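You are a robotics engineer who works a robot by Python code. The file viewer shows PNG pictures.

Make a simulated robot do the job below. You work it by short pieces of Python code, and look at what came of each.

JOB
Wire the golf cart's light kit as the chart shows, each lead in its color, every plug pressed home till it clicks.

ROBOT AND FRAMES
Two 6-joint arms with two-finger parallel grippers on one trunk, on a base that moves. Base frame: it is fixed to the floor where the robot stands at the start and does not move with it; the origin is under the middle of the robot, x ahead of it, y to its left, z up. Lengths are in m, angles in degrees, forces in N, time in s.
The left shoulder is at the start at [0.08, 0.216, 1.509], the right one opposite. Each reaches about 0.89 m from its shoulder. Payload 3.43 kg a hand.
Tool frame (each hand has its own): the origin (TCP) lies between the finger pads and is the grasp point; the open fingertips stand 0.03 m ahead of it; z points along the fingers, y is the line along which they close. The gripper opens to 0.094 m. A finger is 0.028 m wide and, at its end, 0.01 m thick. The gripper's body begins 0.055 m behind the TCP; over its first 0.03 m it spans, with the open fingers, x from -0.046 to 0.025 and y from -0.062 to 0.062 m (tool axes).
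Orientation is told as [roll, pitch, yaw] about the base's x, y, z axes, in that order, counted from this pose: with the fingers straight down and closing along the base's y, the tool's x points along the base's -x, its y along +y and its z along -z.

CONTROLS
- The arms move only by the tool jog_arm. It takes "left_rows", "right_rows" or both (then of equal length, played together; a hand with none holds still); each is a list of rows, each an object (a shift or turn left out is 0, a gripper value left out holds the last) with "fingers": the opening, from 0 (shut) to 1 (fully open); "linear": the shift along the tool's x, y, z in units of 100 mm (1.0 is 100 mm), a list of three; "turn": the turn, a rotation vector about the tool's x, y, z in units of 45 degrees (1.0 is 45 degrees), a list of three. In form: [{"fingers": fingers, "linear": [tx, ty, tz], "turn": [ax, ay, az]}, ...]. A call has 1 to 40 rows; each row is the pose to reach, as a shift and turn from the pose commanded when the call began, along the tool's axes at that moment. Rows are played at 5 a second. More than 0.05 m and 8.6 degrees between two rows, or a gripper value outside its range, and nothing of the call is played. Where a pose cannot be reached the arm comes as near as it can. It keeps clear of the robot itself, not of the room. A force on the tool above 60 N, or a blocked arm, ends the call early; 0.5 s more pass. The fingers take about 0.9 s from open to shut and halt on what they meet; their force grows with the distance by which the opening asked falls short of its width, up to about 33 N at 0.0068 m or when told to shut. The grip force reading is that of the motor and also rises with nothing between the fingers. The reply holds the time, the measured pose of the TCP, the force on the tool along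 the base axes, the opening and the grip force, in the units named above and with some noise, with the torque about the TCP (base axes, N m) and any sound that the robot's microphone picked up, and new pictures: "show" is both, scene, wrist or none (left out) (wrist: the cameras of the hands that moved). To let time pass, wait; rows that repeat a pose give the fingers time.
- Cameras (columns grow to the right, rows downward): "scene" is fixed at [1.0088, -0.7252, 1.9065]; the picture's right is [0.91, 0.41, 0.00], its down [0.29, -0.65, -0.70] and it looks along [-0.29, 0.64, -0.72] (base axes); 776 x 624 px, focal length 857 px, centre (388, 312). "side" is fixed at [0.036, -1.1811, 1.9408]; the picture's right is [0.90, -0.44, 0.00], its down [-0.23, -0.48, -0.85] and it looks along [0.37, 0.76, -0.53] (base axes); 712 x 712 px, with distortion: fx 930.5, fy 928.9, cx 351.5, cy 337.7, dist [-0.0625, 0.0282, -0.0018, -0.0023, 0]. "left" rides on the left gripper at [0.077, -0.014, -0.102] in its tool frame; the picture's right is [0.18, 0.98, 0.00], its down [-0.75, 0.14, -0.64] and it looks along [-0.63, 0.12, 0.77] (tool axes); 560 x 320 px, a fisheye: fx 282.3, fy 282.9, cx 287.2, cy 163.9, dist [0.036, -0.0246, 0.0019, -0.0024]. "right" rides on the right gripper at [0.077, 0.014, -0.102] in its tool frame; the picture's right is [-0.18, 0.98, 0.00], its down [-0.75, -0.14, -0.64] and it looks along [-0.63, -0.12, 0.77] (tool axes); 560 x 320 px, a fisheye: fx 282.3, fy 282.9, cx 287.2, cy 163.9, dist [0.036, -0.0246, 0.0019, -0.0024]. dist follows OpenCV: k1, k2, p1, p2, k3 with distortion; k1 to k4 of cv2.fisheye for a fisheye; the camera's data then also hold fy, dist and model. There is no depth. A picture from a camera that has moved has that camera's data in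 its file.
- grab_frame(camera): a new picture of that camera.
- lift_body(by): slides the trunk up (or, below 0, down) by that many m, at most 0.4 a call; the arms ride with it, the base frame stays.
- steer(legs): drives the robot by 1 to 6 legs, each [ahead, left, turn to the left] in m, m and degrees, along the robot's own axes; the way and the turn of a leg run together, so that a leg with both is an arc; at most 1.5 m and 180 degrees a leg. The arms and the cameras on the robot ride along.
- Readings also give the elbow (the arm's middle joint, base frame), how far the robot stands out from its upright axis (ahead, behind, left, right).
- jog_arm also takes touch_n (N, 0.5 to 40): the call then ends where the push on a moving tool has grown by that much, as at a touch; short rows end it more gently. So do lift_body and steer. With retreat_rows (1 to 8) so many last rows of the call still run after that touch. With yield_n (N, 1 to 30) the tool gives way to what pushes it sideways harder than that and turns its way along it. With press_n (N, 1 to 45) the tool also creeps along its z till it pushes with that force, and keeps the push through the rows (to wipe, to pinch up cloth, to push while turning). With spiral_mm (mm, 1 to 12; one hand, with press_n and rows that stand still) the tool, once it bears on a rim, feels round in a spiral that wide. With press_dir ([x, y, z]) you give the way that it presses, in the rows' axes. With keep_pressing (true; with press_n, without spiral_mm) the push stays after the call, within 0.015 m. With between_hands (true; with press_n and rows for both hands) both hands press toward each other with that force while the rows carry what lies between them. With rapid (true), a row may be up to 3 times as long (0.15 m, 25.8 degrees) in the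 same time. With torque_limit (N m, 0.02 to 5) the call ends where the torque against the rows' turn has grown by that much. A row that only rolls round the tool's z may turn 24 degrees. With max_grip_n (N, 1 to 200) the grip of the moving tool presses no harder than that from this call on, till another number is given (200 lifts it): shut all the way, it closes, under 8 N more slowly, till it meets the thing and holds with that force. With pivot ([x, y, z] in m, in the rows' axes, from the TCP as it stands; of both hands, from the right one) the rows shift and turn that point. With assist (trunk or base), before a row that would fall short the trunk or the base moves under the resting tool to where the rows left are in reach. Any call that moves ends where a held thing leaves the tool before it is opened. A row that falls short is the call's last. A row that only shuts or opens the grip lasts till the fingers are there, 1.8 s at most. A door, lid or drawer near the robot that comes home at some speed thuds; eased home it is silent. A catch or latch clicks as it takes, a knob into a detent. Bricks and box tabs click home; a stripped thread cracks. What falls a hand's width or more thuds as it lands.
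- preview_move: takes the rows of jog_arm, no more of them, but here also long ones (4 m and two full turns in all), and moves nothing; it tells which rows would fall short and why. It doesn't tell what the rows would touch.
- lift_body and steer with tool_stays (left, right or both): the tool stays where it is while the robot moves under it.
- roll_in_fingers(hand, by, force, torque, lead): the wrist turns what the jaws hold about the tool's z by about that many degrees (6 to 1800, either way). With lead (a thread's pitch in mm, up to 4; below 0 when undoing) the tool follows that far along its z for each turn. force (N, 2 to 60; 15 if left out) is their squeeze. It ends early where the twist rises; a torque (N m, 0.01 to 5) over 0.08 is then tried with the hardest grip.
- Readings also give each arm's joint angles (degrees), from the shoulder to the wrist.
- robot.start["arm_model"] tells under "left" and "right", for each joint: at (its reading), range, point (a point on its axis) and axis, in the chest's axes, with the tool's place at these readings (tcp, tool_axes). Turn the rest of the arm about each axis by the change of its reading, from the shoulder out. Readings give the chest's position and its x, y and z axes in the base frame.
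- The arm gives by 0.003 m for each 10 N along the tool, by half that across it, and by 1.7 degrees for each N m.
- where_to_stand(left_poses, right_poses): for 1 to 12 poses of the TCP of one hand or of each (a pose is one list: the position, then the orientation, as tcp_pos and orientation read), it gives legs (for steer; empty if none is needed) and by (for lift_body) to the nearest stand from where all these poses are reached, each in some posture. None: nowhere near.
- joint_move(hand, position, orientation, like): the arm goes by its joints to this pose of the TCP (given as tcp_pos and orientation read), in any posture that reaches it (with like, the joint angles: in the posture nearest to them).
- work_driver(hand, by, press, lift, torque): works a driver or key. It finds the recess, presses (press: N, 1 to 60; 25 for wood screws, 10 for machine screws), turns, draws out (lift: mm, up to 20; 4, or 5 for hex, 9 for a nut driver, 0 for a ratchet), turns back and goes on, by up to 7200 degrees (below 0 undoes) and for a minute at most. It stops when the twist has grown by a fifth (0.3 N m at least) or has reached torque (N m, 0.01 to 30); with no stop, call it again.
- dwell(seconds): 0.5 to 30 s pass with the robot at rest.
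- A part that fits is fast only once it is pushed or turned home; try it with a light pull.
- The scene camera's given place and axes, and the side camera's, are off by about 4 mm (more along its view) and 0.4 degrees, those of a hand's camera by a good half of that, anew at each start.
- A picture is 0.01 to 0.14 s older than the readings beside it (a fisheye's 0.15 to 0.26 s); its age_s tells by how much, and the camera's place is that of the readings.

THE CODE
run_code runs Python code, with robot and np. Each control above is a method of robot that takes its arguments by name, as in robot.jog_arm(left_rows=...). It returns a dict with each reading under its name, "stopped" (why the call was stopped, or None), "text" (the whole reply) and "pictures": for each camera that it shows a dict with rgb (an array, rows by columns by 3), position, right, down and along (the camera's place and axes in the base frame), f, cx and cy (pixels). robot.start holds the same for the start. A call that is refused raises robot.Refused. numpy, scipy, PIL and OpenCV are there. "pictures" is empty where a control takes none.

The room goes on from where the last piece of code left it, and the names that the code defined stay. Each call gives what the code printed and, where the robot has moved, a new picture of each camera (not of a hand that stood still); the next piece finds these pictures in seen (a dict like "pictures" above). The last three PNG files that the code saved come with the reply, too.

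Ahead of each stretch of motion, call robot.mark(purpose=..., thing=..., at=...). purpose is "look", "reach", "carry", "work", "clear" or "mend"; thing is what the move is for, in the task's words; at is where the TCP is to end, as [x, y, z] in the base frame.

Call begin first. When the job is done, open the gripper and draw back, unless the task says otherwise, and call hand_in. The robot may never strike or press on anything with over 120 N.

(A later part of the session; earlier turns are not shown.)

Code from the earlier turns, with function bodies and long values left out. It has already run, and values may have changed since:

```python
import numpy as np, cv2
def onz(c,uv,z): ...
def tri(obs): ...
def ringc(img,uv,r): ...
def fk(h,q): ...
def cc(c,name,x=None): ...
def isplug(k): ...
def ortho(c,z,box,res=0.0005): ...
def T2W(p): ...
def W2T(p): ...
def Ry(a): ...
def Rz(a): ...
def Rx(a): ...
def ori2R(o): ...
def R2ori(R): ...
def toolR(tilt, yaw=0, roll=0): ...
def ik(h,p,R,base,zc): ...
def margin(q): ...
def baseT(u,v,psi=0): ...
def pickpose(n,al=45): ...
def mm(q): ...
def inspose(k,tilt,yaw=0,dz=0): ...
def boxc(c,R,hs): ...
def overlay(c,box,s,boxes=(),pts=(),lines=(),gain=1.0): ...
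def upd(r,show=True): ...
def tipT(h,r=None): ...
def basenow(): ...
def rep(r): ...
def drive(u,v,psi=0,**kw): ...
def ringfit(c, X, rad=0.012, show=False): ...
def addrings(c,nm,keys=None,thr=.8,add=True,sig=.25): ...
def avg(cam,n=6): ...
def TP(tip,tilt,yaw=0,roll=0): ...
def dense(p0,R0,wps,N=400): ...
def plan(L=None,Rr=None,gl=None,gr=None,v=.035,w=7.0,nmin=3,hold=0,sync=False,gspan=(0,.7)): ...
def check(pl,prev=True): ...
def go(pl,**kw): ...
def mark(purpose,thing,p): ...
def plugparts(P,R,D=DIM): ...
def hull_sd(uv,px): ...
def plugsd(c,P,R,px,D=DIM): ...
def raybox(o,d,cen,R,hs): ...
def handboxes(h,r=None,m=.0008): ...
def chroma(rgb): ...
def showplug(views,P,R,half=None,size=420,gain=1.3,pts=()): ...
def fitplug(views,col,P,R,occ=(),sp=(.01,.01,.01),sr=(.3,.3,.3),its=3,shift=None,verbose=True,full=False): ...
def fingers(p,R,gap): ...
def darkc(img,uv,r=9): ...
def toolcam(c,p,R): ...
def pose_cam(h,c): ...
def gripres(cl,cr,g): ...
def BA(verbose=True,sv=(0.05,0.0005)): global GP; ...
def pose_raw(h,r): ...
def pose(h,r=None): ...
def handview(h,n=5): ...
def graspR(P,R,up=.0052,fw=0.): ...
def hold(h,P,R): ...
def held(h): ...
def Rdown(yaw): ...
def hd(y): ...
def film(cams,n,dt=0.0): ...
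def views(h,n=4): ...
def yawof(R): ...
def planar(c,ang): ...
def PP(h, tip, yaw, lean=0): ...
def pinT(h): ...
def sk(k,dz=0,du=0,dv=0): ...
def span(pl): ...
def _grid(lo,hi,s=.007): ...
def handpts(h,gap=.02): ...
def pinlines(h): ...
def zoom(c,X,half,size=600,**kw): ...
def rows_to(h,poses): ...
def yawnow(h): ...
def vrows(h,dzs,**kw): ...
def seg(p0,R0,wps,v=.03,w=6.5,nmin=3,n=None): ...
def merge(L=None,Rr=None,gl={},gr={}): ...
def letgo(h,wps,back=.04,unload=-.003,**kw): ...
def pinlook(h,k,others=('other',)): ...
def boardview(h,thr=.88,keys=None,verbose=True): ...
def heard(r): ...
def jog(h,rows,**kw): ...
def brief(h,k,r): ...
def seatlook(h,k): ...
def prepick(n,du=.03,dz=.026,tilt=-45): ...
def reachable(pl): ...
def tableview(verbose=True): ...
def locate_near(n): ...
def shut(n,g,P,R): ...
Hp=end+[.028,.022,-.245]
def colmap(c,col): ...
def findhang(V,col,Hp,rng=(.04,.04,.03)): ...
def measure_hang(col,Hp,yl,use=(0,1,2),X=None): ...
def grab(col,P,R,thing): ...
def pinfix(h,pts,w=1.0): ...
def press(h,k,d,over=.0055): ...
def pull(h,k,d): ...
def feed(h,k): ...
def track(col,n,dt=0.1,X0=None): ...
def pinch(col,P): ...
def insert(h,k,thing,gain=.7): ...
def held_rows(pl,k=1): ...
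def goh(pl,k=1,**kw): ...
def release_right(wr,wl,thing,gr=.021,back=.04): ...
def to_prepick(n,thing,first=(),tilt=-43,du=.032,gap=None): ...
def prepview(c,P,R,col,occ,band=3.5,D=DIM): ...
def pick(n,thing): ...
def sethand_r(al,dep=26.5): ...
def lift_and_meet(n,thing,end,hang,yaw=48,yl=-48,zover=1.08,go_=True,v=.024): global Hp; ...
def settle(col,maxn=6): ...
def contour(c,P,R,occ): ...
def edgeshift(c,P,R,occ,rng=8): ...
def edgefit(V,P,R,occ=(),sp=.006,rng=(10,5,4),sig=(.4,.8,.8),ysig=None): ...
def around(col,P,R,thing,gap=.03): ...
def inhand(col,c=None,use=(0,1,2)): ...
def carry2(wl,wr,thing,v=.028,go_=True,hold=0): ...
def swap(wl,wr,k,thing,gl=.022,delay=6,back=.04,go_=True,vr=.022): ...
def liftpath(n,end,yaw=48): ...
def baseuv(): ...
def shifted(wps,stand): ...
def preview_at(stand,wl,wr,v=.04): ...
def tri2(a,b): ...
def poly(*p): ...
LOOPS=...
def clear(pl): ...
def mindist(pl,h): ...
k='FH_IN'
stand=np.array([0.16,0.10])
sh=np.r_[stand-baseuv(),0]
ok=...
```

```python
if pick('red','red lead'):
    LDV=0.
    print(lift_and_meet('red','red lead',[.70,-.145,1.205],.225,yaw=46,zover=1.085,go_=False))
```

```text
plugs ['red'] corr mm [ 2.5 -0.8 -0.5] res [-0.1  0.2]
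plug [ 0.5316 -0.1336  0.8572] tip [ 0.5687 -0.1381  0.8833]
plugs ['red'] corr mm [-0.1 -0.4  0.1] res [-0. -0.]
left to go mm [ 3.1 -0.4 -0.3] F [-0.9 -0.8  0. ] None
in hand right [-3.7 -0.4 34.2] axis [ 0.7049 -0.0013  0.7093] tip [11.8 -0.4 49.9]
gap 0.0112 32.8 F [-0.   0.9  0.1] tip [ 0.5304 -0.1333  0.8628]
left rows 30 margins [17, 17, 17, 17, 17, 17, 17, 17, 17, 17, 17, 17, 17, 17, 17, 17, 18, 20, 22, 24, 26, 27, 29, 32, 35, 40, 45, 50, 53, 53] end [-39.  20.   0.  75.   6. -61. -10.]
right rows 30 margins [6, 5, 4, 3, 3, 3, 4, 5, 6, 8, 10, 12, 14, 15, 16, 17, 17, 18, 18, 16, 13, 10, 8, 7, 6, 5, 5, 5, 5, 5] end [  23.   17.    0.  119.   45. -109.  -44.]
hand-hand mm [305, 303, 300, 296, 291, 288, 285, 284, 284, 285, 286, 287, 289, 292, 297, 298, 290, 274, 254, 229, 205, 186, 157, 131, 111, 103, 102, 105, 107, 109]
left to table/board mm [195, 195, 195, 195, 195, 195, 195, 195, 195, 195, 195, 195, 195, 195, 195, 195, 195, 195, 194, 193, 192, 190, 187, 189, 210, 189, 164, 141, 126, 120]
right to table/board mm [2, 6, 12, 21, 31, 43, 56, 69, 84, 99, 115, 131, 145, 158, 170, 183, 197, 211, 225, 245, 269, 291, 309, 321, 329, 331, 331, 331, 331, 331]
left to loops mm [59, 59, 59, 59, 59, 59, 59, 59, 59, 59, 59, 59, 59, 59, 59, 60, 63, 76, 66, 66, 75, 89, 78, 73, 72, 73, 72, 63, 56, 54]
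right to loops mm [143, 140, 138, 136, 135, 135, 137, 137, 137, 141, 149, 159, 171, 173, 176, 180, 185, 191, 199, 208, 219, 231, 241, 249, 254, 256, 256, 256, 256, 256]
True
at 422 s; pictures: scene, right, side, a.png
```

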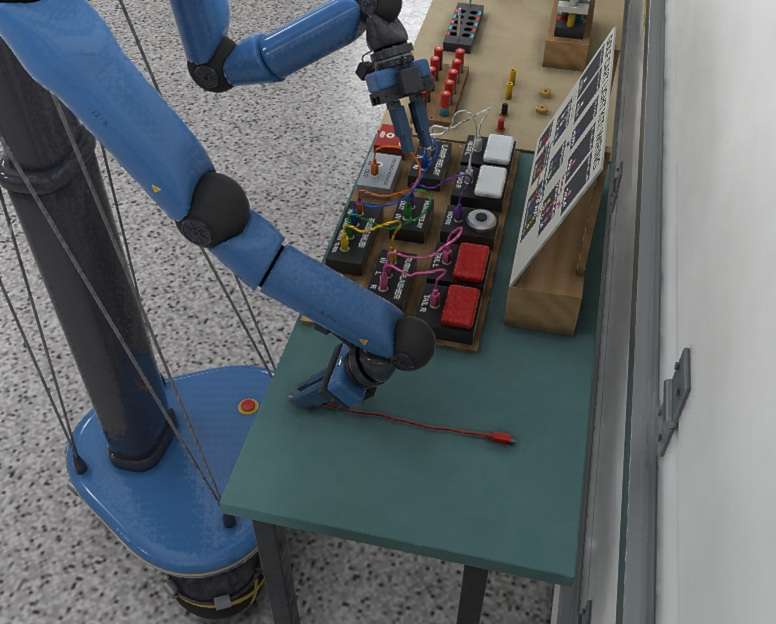

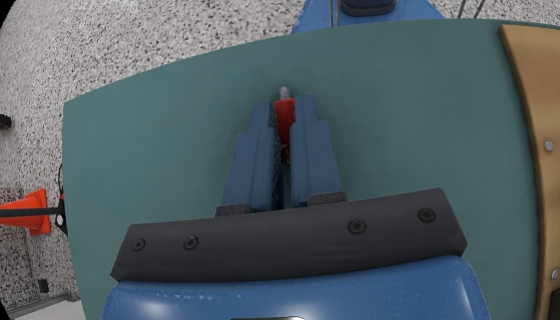

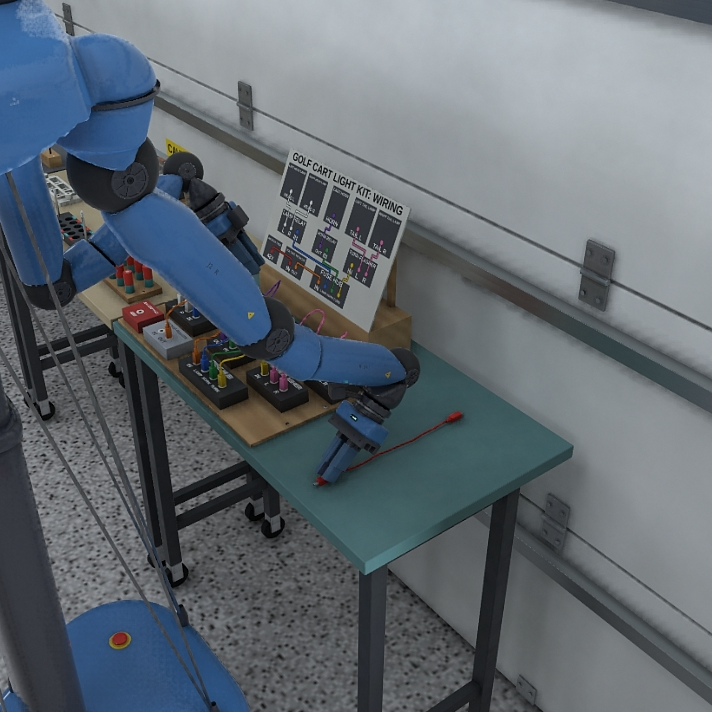

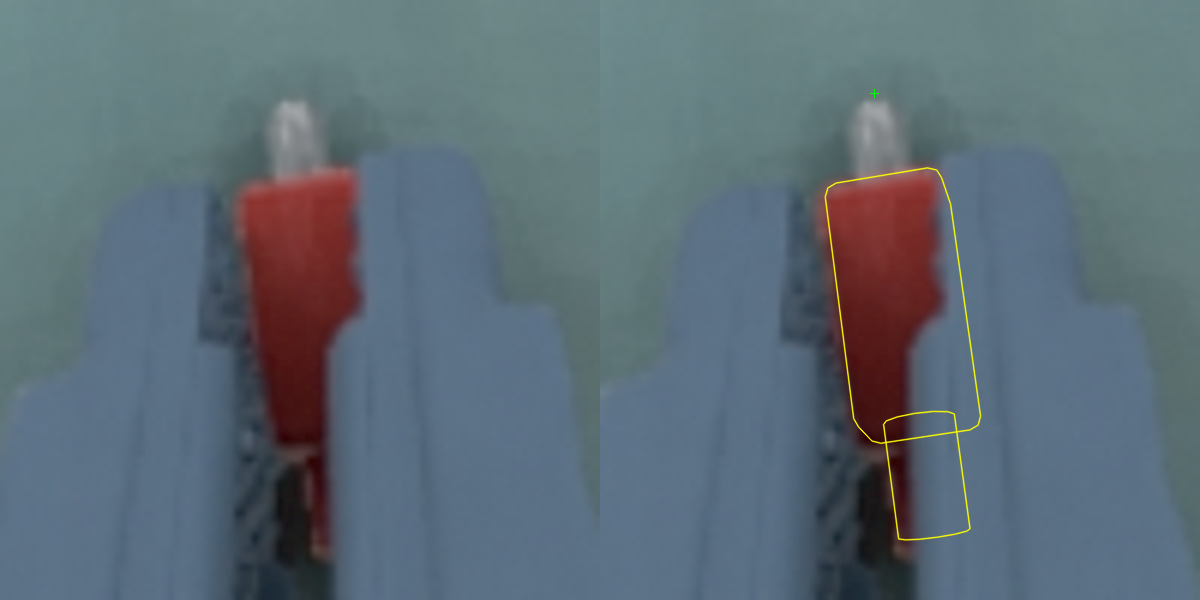

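```python
if lift_and_meet('red','red lead',[.70,-.145,1.205],.225,yaw=46,zover=1.085):
    print(Hp); X=settle('red'); X=settle('red'); P,R=measure_hang('red',Hp,-48)
```

```text
left rows 30 margins [17, 17, 17, 17, 17, 17, 17, 17, 17, 17, 17, 17, 17, 17, 17, 17, 18, 20, 22, 24, 26, 27, 29, 32, 35, 40, 45, 50, 53, 53] end [-39.  20.   0.  75.   6. -61. -10.]
right rows 30 margins [6, 5, 4, 3, 3, 3, 4, 5, 6, 8, 10, 12, 14, 15, 16, 17, 17, 18, 18, 16, 13, 10, 8, 7, 6, 5, 5, 5, 5, 5] end [  23.   17.    0.  119.   45. -109.  -44.]
hand-hand mm [305, 303, 300, 296, 291, 288, 285, 284, 284, 285, 286, 287, 289, 292, 297, 298, 290, 274, 254, 229, 205, 186, 157, 131, 111, 103, 102, 105, 107, 109]
left to table/board mm [195, 195, 195, 195, 195, 195, 195, 195, 195, 195, 195, 195, 195, 195, 195, 195, 195, 195, 194, 193, 192, 190, 187, 189, 210, 189, 164, 141, 126, 120]
right to table/board mm [2, 6, 12, 21, 31, 43, 56, 69, 84, 99, 115, 131, 145, 158, 170, 183, 197, 211, 225, 245, 269, 291, 309, 321, 329, 331, 331, 331, 331, 331]
left to loops mm [59, 59, 59, 59, 59, 59, 59, 59, 59, 59, 59, 59, 59, 59, 59, 60, 63, 76, 66, 66, 75, 89, 78, 73, 72, 73, 72, 63, 56, 54]
right to loops mm [143, 140, 138, 136, 135, 135, 137, 137, 137, 141, 149, 159, 171, 173, 176, 180, 185, 191, 199, 208, 219, 231, 241, 249, 254, 256, 256, 256, 256, 256]
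t 428.0 stopped: None ["left joints allow a turn about the tool's z of: [160.0, -180.0]", "right joints allow a turn about the tool's z of: [210.0, -120.0]"] base [0.1489 0.1069] -0.2 zc 1.5089
  l tip [ 0.6903 -0.0771  0.9805] ori [ -0.1 -34.8 -47.9] F [ 0.1  0.9 -0.8] gap 0.0501 0.0 q [-39  19   0  77   6 -62 -10]
  r tip [ 0.702  -0.1473  1.2039] ori [ -0.  -45.4  46. ] F [-0.3 -0.1 -0.3] gap 0.0112 33.0 q [  24   16    0  119   45 -109  -44]
[ 0.7269 -0.1189  0.98  ]
[ 0.7209 -0.1129  0.98  ] 5.5
[ 0.7229 -0.1149  0.98  ] 5.5
[ 0.7229 -0.1149  0.98  ] 5.5
[ 0.7229 -0.1149  0.98  ] 5.5
[ 0.7229 -0.1149  0.98  ] 5.5
found [ 0.7249 -0.1129  0.98  ] 8.34
red d mm [-1.3 -1.1 -0.7] deg [-1.2  1.9 -2.7] sig [0.4 0.1 1. ] [1.8 1.5 0.5] shift,dil [ 0.   0.  -0.   0.3  0.2  0.1 -0.1  0.2  0. ] npx [721, 274, 243] rms 0.11
plug [ 0.7236 -0.1132  0.9813] axis [-0.0567 -0.0082 -0.9984] yaw -46.8 tip [ 0.6899 -0.0771  0.981 ]
at 429 s; pictures: scene, right, left, side, a.png
```

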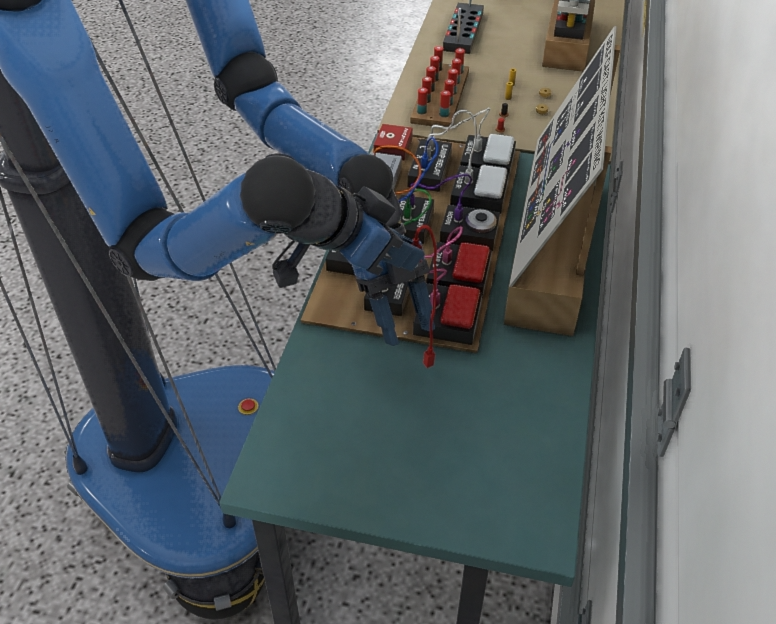

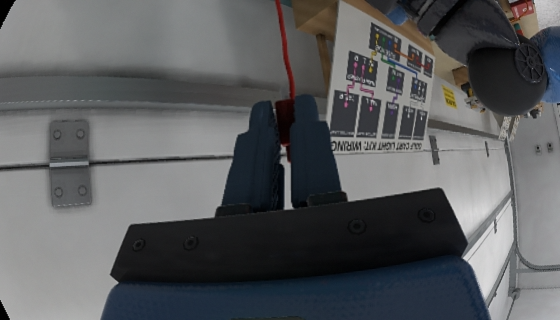

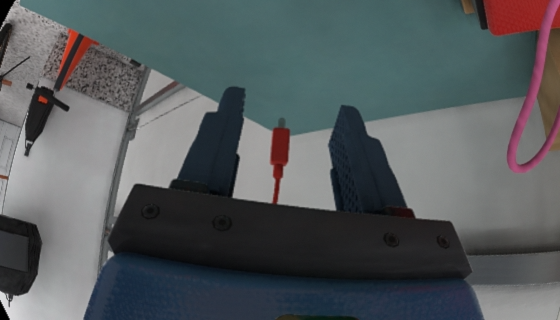

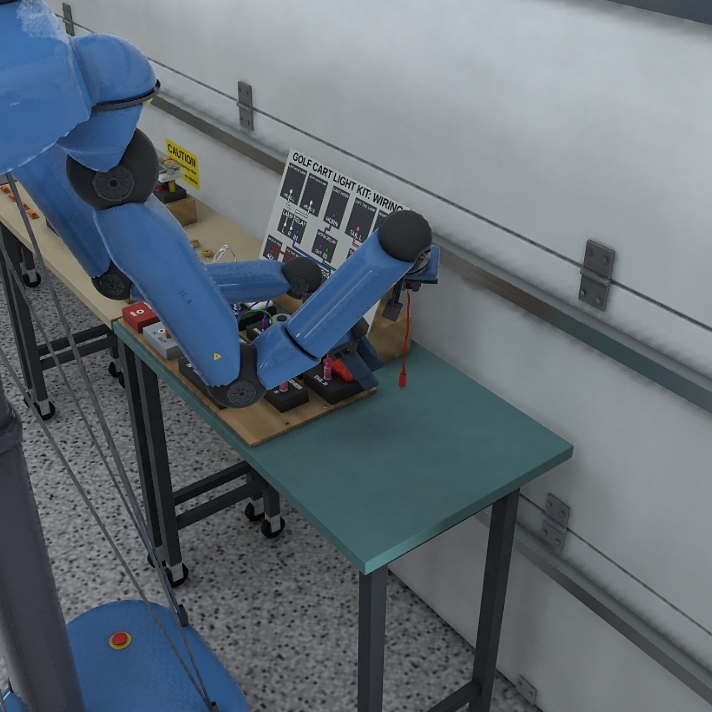

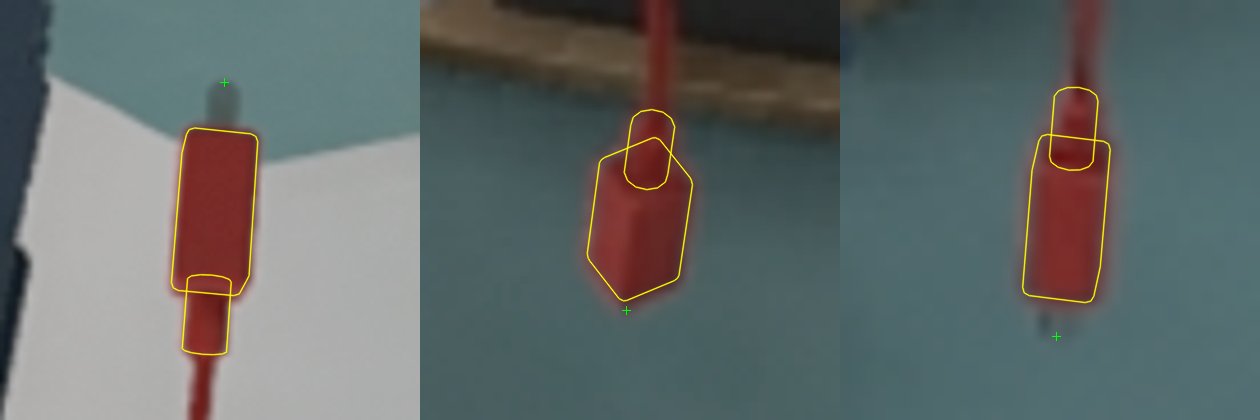

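```python
g=TP(W2T(P)+0.003*hd(-47),35,-47); pl=merge(seg(*pose('left'),[g],v=.012,w=3),None); clear(pl)
P,R=around('red',P,R,'red lead, hanging plug')
```

```text
hand-hand mm [107, 100, 93, 87, 81, 76, 73]
left to table/board mm [121, 122, 122, 122, 122, 122, 122]
left to loops mm [55, 56, 60, 64, 69, 75, 77]
t 430.7 in tool [ 2.   0.  29.5] moved [ 1.7 -0.8 -0. ] yaw -0.1
at 431 s; pictures: scene, left, side, b.png
```

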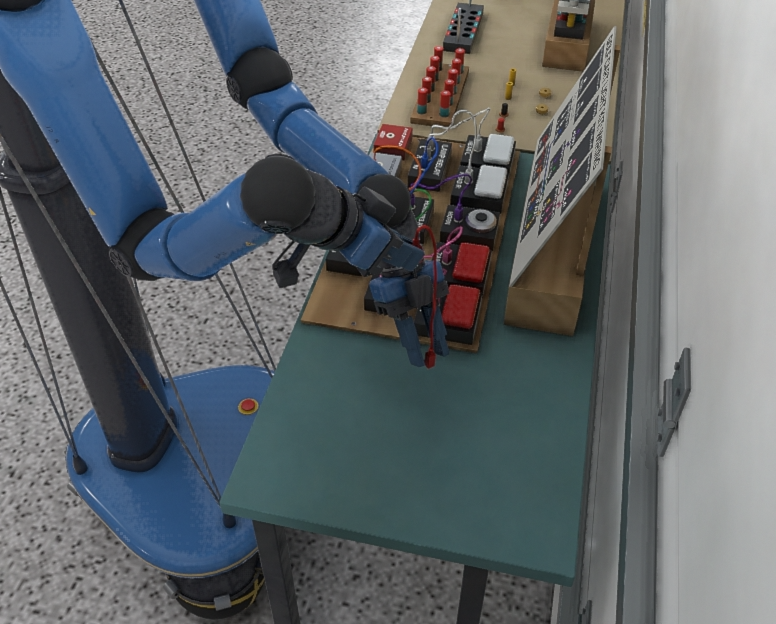

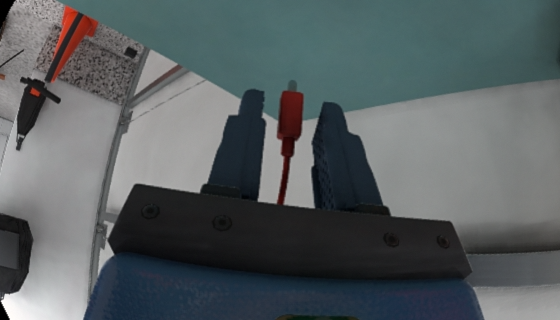

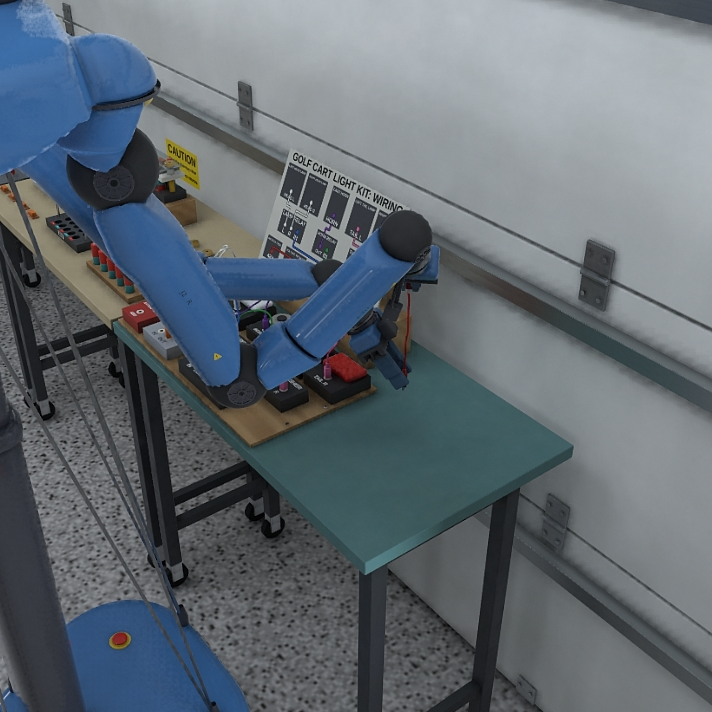

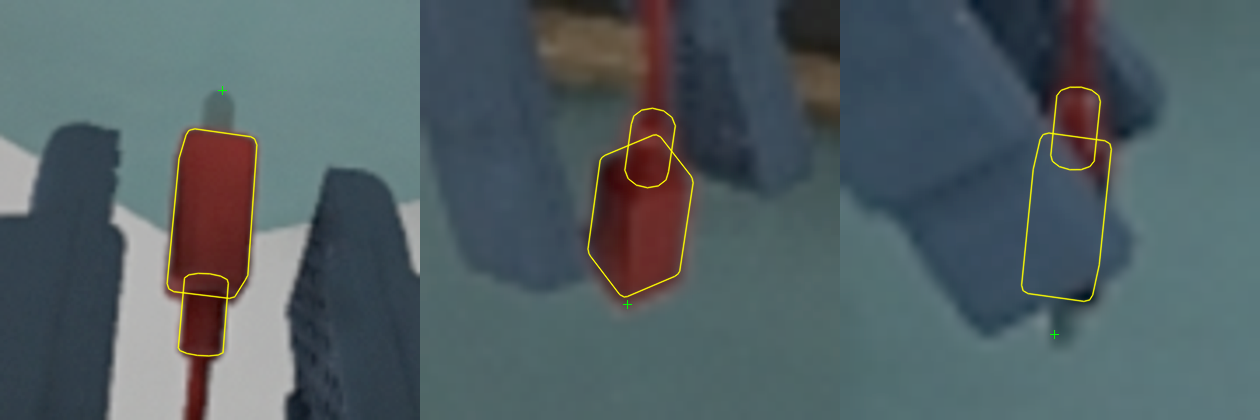

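```python
pinch('red',P+[0,0,.0005])
```

```text
shift [ 0.2 -0.   0.7] gap 0.0114 32.6
red d mm [ 0.5 -0.4 -2.6] deg [0.  0.  0.2] sig [0.5 0.2 1. ] [0.2 0.2 0.2] shift,dil [ 0.   0.  -0.5  0.7 -0.   0.   0.2  0.2  0. ] npx [437, 141, 0] rms 0.38
in hand left [ 2.4 -0.4 27.9] axis [0.5783 0.0035 0.8158] tip [15.1 -0.3 45.9]
at 432 s; pictures: scene, left, side, a.png
```

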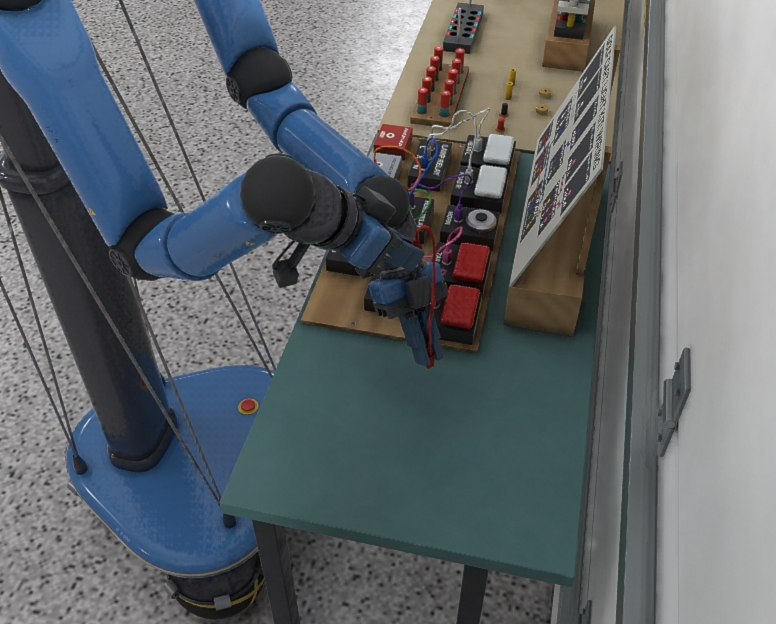

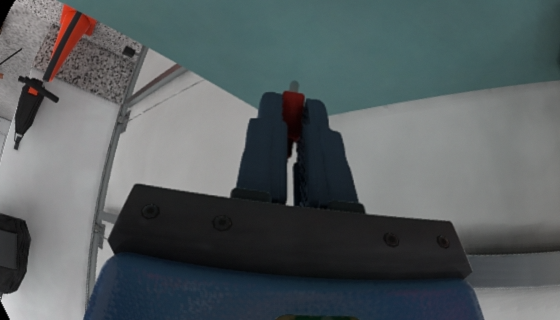

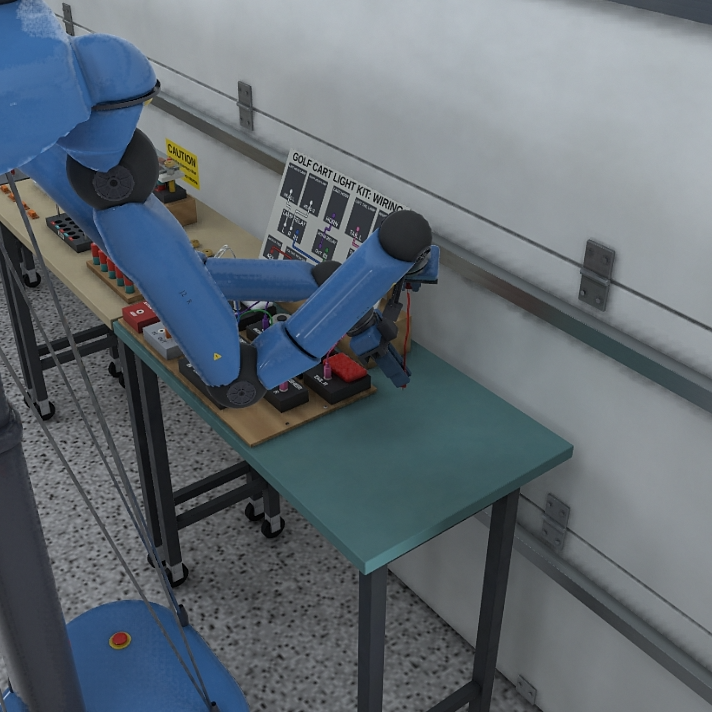

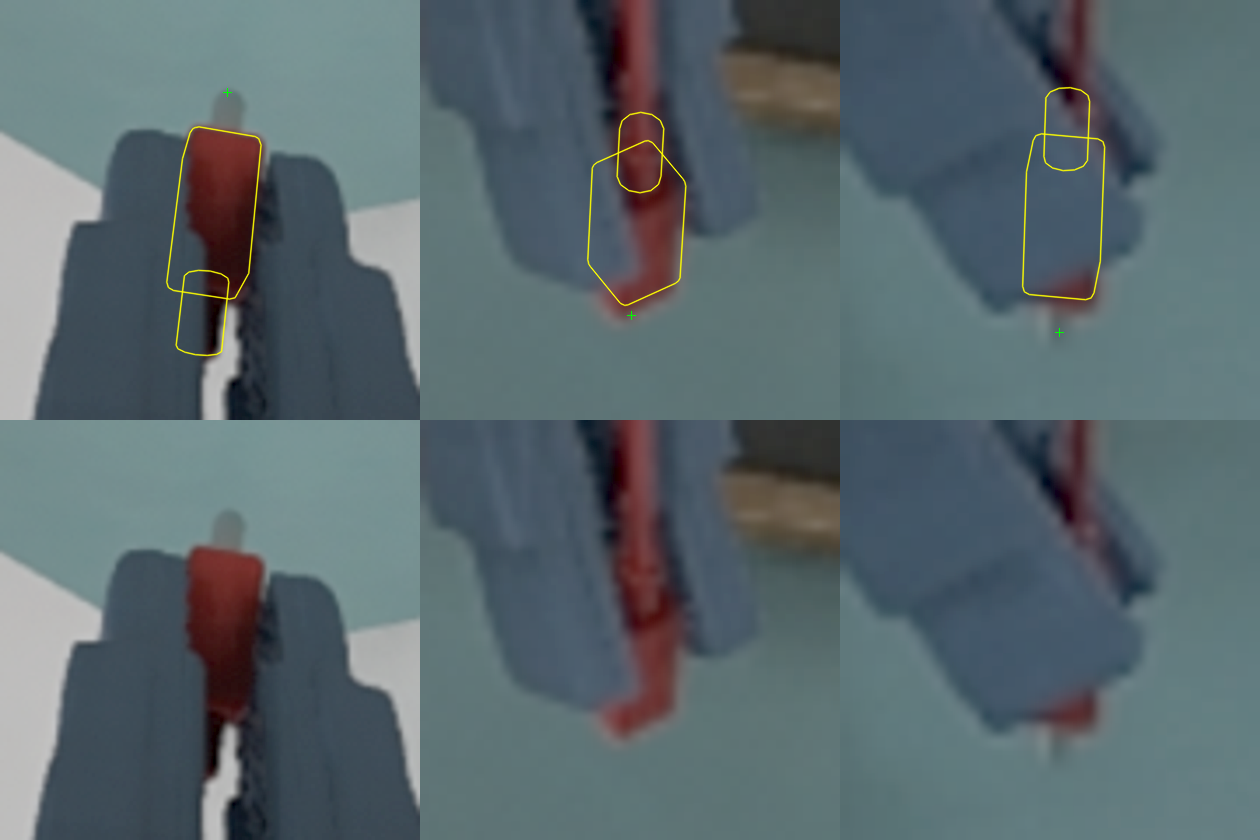

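```python
for stand in[(0.08,0.45),(0.08,0.49),(0.06,0.47),(0.10,0.49),(0.08,0.52)]:
    wl=[PP('left',np.array([.54,.59,1.07]),-40),PP('left',np.array([.54,.595,.975]),-48),PP('left',np.array([.54,.595,.975]),-48),PP('left',sk('BAT',.013),-18),PP('left',sk('BAT',-.012),-18)]
    wr=[PP('right',np.array([.505,.44,1.085]),22),PP('right',sk('VR_IN',.012),4),PP('right',sk('VR_IN',-.012),4),TP([.472,.392,1.01],45,35),TP([.472,.392,1.01],45,35)]
    print(stand,*preview_at(stand,wl,wr))
clear(merge(wl,wr)); span(merge(wl[:3],wr[:3]))
stand=np.array([0.08,0.49]); sh=np.r_[stand-baseuv(),0]
Lp=np.array([0.545,0.59,1.075])-sh; Rp_=np.array([0.508,0.44,1.09])-sh
pl_,pr_=pinT('left'),pinT('right'); print(pl_,pr_,Lp,Rp_)
wl=[PP('left',pl_+[-.01,.025,.07],-46),PP('left',np.array([0.68,0.02,1.073]),-43),PP('left',Lp,-40)]
wr=[PP('right',pr_+[-.016,-.018,-.008],42),PP('right',np.array([0.645,-0.125,1.135]),34),PP('right',Rp_,22)]
carry2(wl,wr,'red lead',go_=False)
```

```text
(0.08, 0.45) OK {'left': [17, 32, 32, 39, 44], 'right': [12, 48, 53, 22, 22]}
(0.08, 0.49) OK {'left': [17, 32, 32, 41, 46], 'right': [9, 44, 49, 21, 21]}
(0.06, 0.47) OK {'left': [20, 34, 34, 42, 47], 'right': [12, 48, 53, 23, 23]}
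(0.1, 0.49) OK {'left': [14, 29, 29, 38, 43], 'right': [7, 42, 47, 19, 19]}
(0.08, 0.52) OK {'left': [18, 33, 33, 43, 48], 'right': [7, 42, 47, 21, 21]}
hand-hand mm [101, 101, 105, 89, 94]
left to table/board mm [181, 86, 86, 13, -11]
right to table/board mm [195, 12, -11, 121, 121]
left to loops mm [159, 105, 105, 81, 79]
right to loops mm [113, 18, 16, 53, 53]
span [0.155 0.169 0.181]
[ 0.7248 -0.114   0.9596] [ 0.7059 -0.1429  1.1816] [0.6139 0.2069 1.075 ] [0.5769 0.0569 1.09  ]
left rows 19 margins [39, 41, 46, 48, 43, 39, 36, 33, 31, 29, 28, 27, 26, 25, 22, 20, 18, 17, 17] end [ -6.  -6.   0. 129.  19. -93. -28.]
right rows 19 margins [6, 6, 6, 8, 11, 13, 15, 12, 11, 9, 8, 7, 7, 7, 7, 7, 8, 8, 8] end [-28. -18.   0. 138.  -4. -75.   5.]
span [0.221 0.21  0.191 0.164 0.141 0.129 0.123 0.123 0.125 0.128 0.132 0.136 0.14  0.144 0.147 0.151 0.153 0.155 0.155]
hand-hand mm [72, 70, 66, 53, 42, 37, 41, 51, 62, 71, 79, 85, 90, 95, 100, 100, 101, 101, 102]
left to table/board mm [112, 123, 141, 164, 184, 198, 208, 216, 208, 184, 184, 185, 185, 185, 185, 185, 185, 185, 185]
right to table/board mm [330, 328, 322, 312, 301, 290, 282, 275, 268, 263, 258, 253, 250, 246, 233, 203, 202, 201, 201]
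left to loops mm [79, 83, 90, 101, 112, 107, 95, 88, 81, 78, 82, 84, 68, 59, 61, 72, 76, 72, 70]
right to loops mm [258, 263, 266, 257, 246, 233, 222, 210, 200, 189, 180, 172, 166, 160, 144, 130, 120, 115, 113]
at 432 s; pictures: scene, side
```

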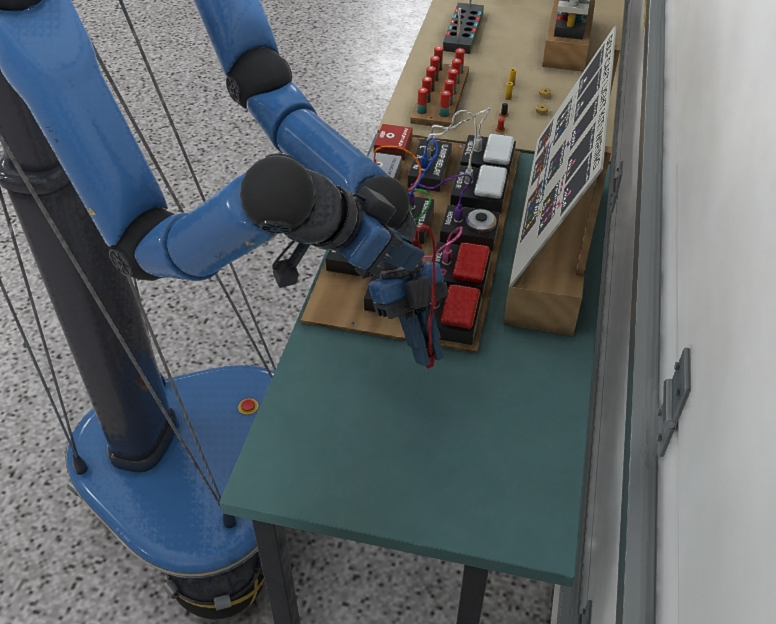

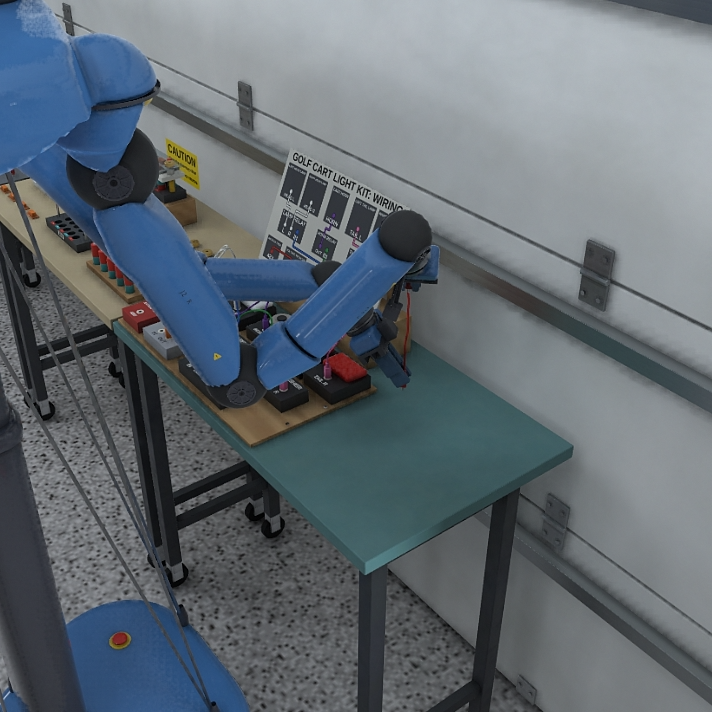

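```python
stand=np.array([0.08,0.48]); sh=np.r_[stand-baseuv(),0]
Lp=np.array([0.545,0.59,1.075])-sh; Rp_=np.array([0.508,0.44,1.09])-sh
wl=[PP('left',pl_+[-.01,.038,.066],-46),PP('left',np.array([0.678,0.035,1.073]),-43),PP('left',Lp,-40)]
wr=[PP('right',pr_+[-.016,-.018,-.008],42),PP('right',np.array([0.645,-0.12,1.135]),34),PP('right',Rp_,22)]
if carry2(wl,wr,'red lead'):
    mark('carry','red lead',pose('right')[0]+T2W(sh)); r=drive(*stand)
    print(pinT('left'),pinT('right'))
```

```text
left rows 19 margins [39, 42, 47, 48, 43, 39, 36, 33, 31, 29, 28, 27, 26, 24, 22, 20, 18, 17, 17] end [ -4.  -6.   0. 129.  20. -93. -29.]
right rows 19 margins [6, 6, 6, 8, 11, 13, 14, 12, 10, 9, 8, 7, 7, 7, 7, 8, 8, 9, 9] end [-31. -17.   0. 137.  -6. -75.   8.]
span [0.221 0.211 0.195 0.17  0.15  0.138 0.13  0.128 0.128 0.131 0.134 0.138 0.141 0.145 0.148 0.151 0.153 0.155 0.155]
hand-hand mm [72, 73, 72, 62, 53, 47, 48, 55, 65, 74, 81, 86, 91, 96, 100, 101, 101, 101, 102]
left to table/board mm [112, 122, 139, 160, 178, 192, 204, 213, 195, 184, 184, 185, 185, 185, 185, 185, 185, 185, 185]
right to table/board mm [330, 328, 322, 311, 300, 290, 282, 275, 269, 263, 258, 254, 250, 246, 218, 203, 202, 201, 201]
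left to loops mm [78, 80, 84, 93, 100, 93, 85, 81, 76, 77, 84, 78, 64, 59, 65, 78, 71, 66, 65]
right to loops mm [258, 263, 266, 256, 244, 231, 218, 206, 195, 185, 176, 169, 163, 153, 137, 123, 114, 108, 107]
t 435.9 stopped: None ["left joints allow a turn about the tool's z of: [140.0, -200.0]", "right joints allow a turn about the tool's z of: [160.0, -180.0]"] base [0.1489 0.1069] -0.2 zc 1.5089
  l tip [0.617  0.2164 1.0987] ori [  0.6 -35.1 -40.8] F [-0.2 -0.1  0.3] gap 0.0114 32.8 q [ -4  -6   0 130  20 -94 -30]
  r tip [0.5715 0.0643 1.1146] ori [  0.1 -44.9  22.2] F [ 0.4 -0.3 -0.6] gap 0.0112 33.0 q [-31 -18   0 138  -6 -76   8]
t 439.0 stopped: None [] base [0.0841 0.4758] -0.4 zc 1.5086
  l tip [0.5498 0.5826 1.0977] ori [  0.7 -35.1 -41. ] F [ 0.3 -0.5 -0.3] gap 0.0115 33.3 q [ -4  -6   0 130  20 -94 -30]
  r tip [0.5035 0.4315 1.1135] ori [  0.2 -44.8  21.9] F [ 0.6 -1.3 -0.4] gap 0.0112 33.2 q [-31 -18   0 138  -6 -76   8]
[0.5473 0.5847 1.076 ] [0.5085 0.4339 1.0911]
at 439 s; pictures: scene, right, left, side
```

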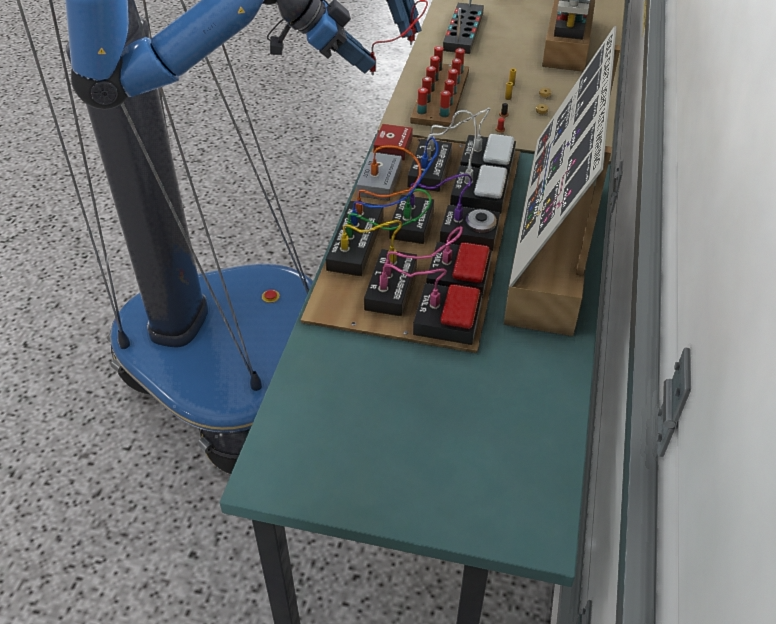

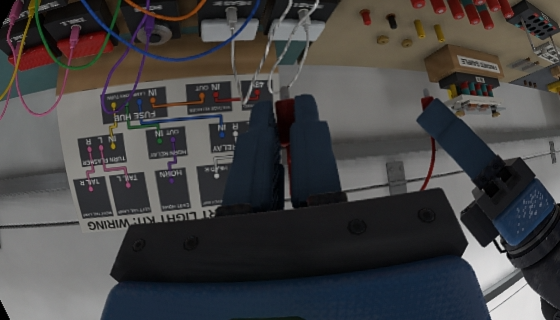

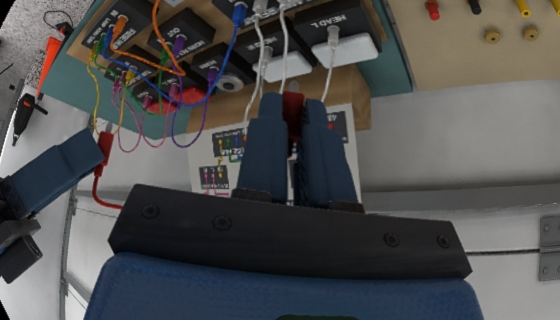

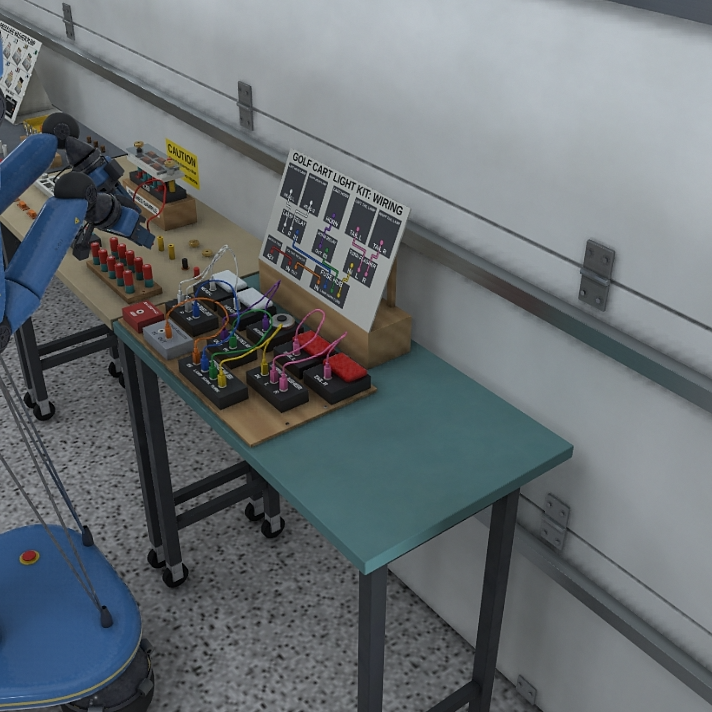

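```python
k='VR_IN'
wl=[PP('left',np.array([.54,.595,.975]),-48)]
wr=[PP('right',sk(k,.09,-.006,.003),7),PP('right',sk(k,.012),4)]
if carry2(wl,wr,'red lead plug to VOLTAGE REDUCER IN',v=.025,go_=False):
    n=max(len(seg(*pose('left'),wl,v=.025)),len(seg(*pose('right'),wr,v=.025)))
    pl=merge(seg(*pose('left'),wl,n=n),seg(*pose('right'),wr,n=n))
    mark('carry','red lead plug to VOLTAGE REDUCER IN',wr[-1][0]); goh(pl,1); pinlook('right',k)
```

```text
left rows 11 margins [17, 18, 19, 21, 23, 24, 26, 28, 30, 31, 32] end [  1. -11.   0. 115.  26. -80. -47.]
right rows 11 margins [9, 12, 16, 20, 24, 28, 32, 36, 40, 44, 45] end [-44. -16.   0. 102. -34. -53.  52.]
span [0.155 0.152 0.149 0.147 0.148 0.15  0.154 0.158 0.163 0.168 0.169]
hand-hand mm [100, 94, 88, 84, 84, 86, 91, 96, 98, 100, 101]
left to table/board mm [184, 175, 164, 153, 142, 130, 119, 108, 97, 88, 86]
right to table/board mm [196, 181, 160, 139, 118, 97, 76, 54, 33, 17, 12]
left to loops mm [156, 150, 142, 134, 128, 121, 116, 112, 108, 106, 105]
right to loops mm [112, 98, 81, 66, 54, 44, 34, 26, 20, 18, 18]
t 442.3 stopped: None ["left joints allow a turn about the tool's z of: [120.0, -220.0]", "right joints allow a turn about the tool's z of: [120.0, -220.0]"] base [0.0839 0.4761] -0.4 zc 1.5094
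  l tip [0.5411 0.5936 0.9978] ori [  0.  -35.3 -47.9] F [-0.5 -0.7 -0.3] gap 0.0115 33.0 q [  1 -11   0 115  26 -80 -47]
  r tip [0.5106 0.4439 0.925 ] ori [  0.3 -45.1   3.8] F [ 0.7 -0.2 -0.1] gap 0.0112 33.2 q [-44 -16   0 102 -34 -53  52]
right rings ['VR_IN', 'BAT'] corr deg [-0.01 -0.01 -0.05] mm [-0.2  0.5 -0.2] res [ 0.  -0.1  0.   0.1]
left rings ['VR_IN'] corr deg [-0.04 -0.02 -0.03] mm [ 0.   0.4 -0.5] res [ 0. -0.]
pin - socket [-0.2  1.1 13.5]
at 442 s; pictures: scene, right, left, side, a.png
```

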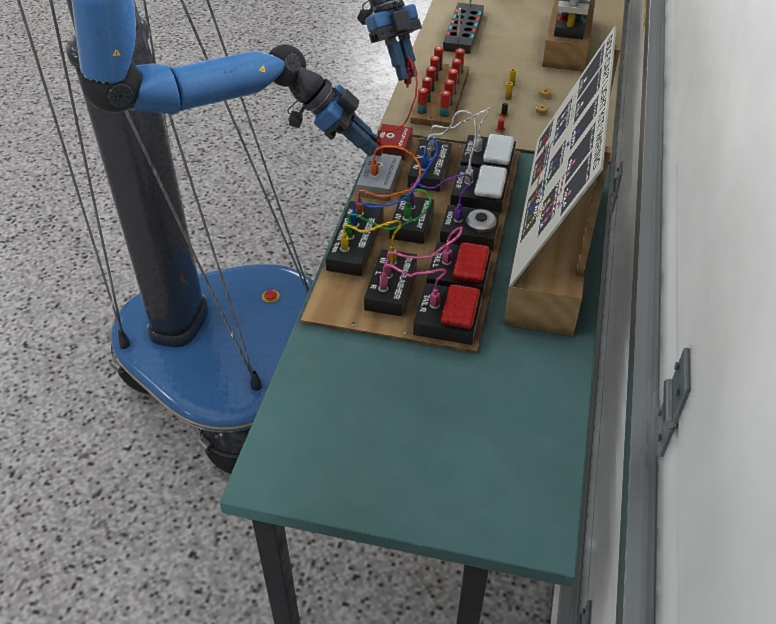

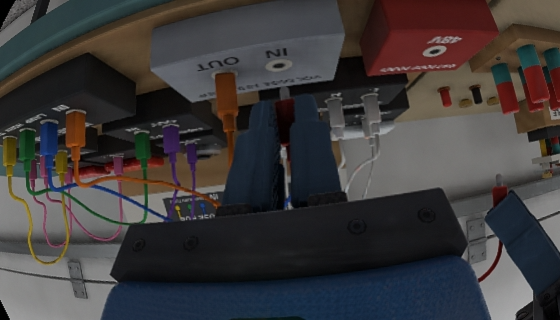

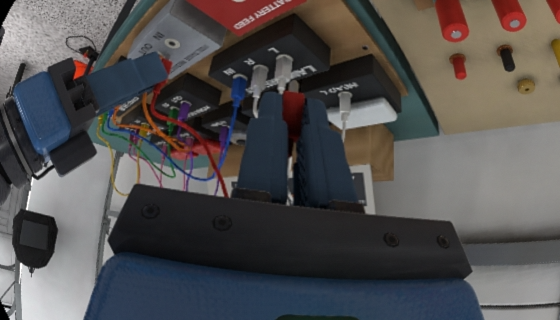

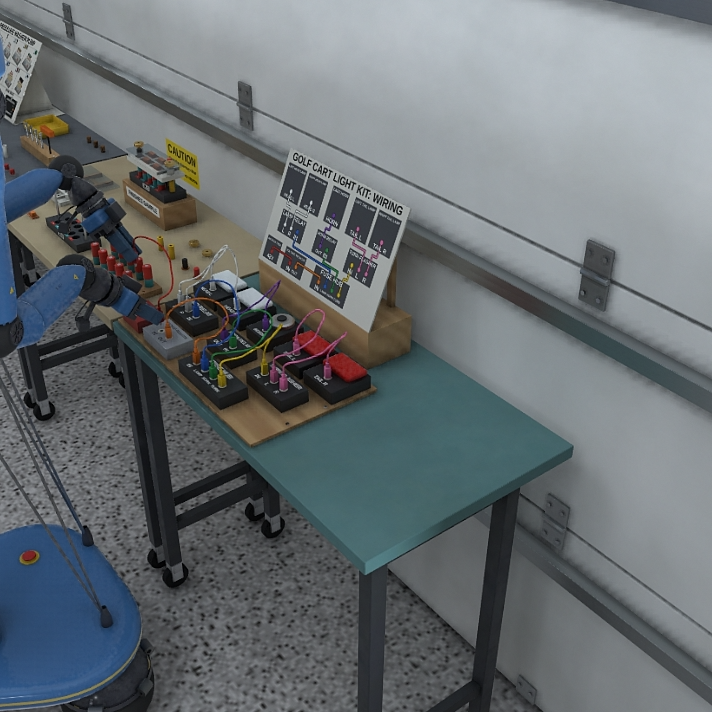

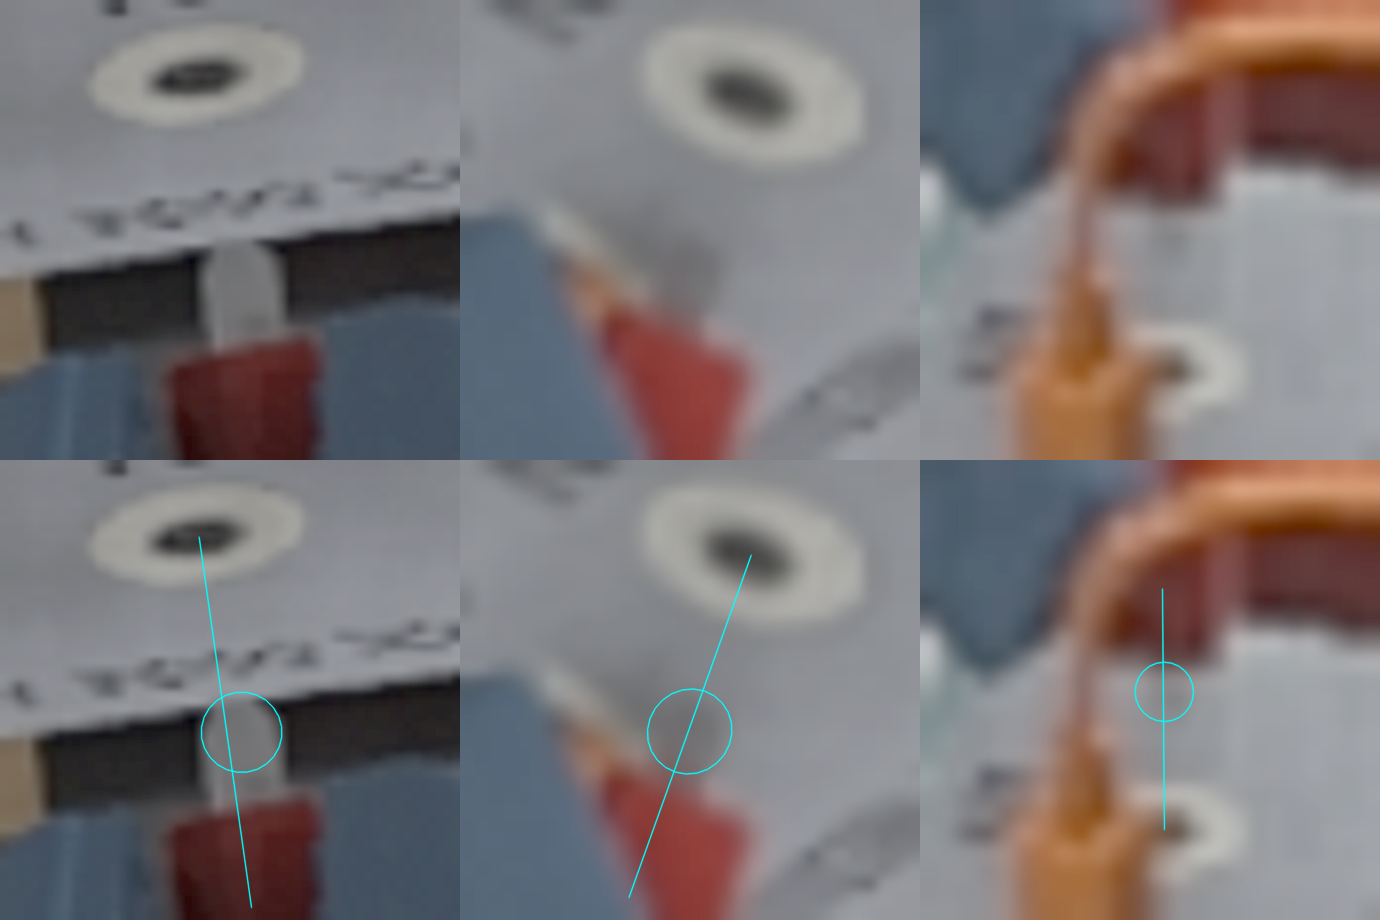

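```python
pinfix('right',{0:(241,277),1:(682,274)})
print((pinT('right')-sk(k))*1e3)
ok=insert('right',k,'red lead plug into VOLTAGE REDUCER IN',gain=.8)
print(ok); seatlook('right',k)
```

```text
pin fix mm [-0.1 -0.  -0.7] [array([ 0. , -0.1]), array([-0.,  0.])]
[-0.5852  1.051  13.9896]
t 443.9 pin-socket [-0.9 -0.4 -2.1] F [-0.6 -0.2  4.2] []  gap 0.0112
t 445.3 pin-socket [-0.7 -0.2 -9.9] F [-1.6 -0.7 13. ] ['heard: snap']  gap 0.0112
t 446.2 pin-socket [-0.5 -0.  -9.6] F [ 0.3  0.1 -3.8] []  gap 0.0112
HOLDS
True
box (251, 76, 319, 144) scale 6.764705882352941
box (151, 28, 187, 64) scale 12.777777777777779
box (366, 149, 390, 173) scale 19.166666666666668
at 446 s; pictures: scene, right, side, a.png
```

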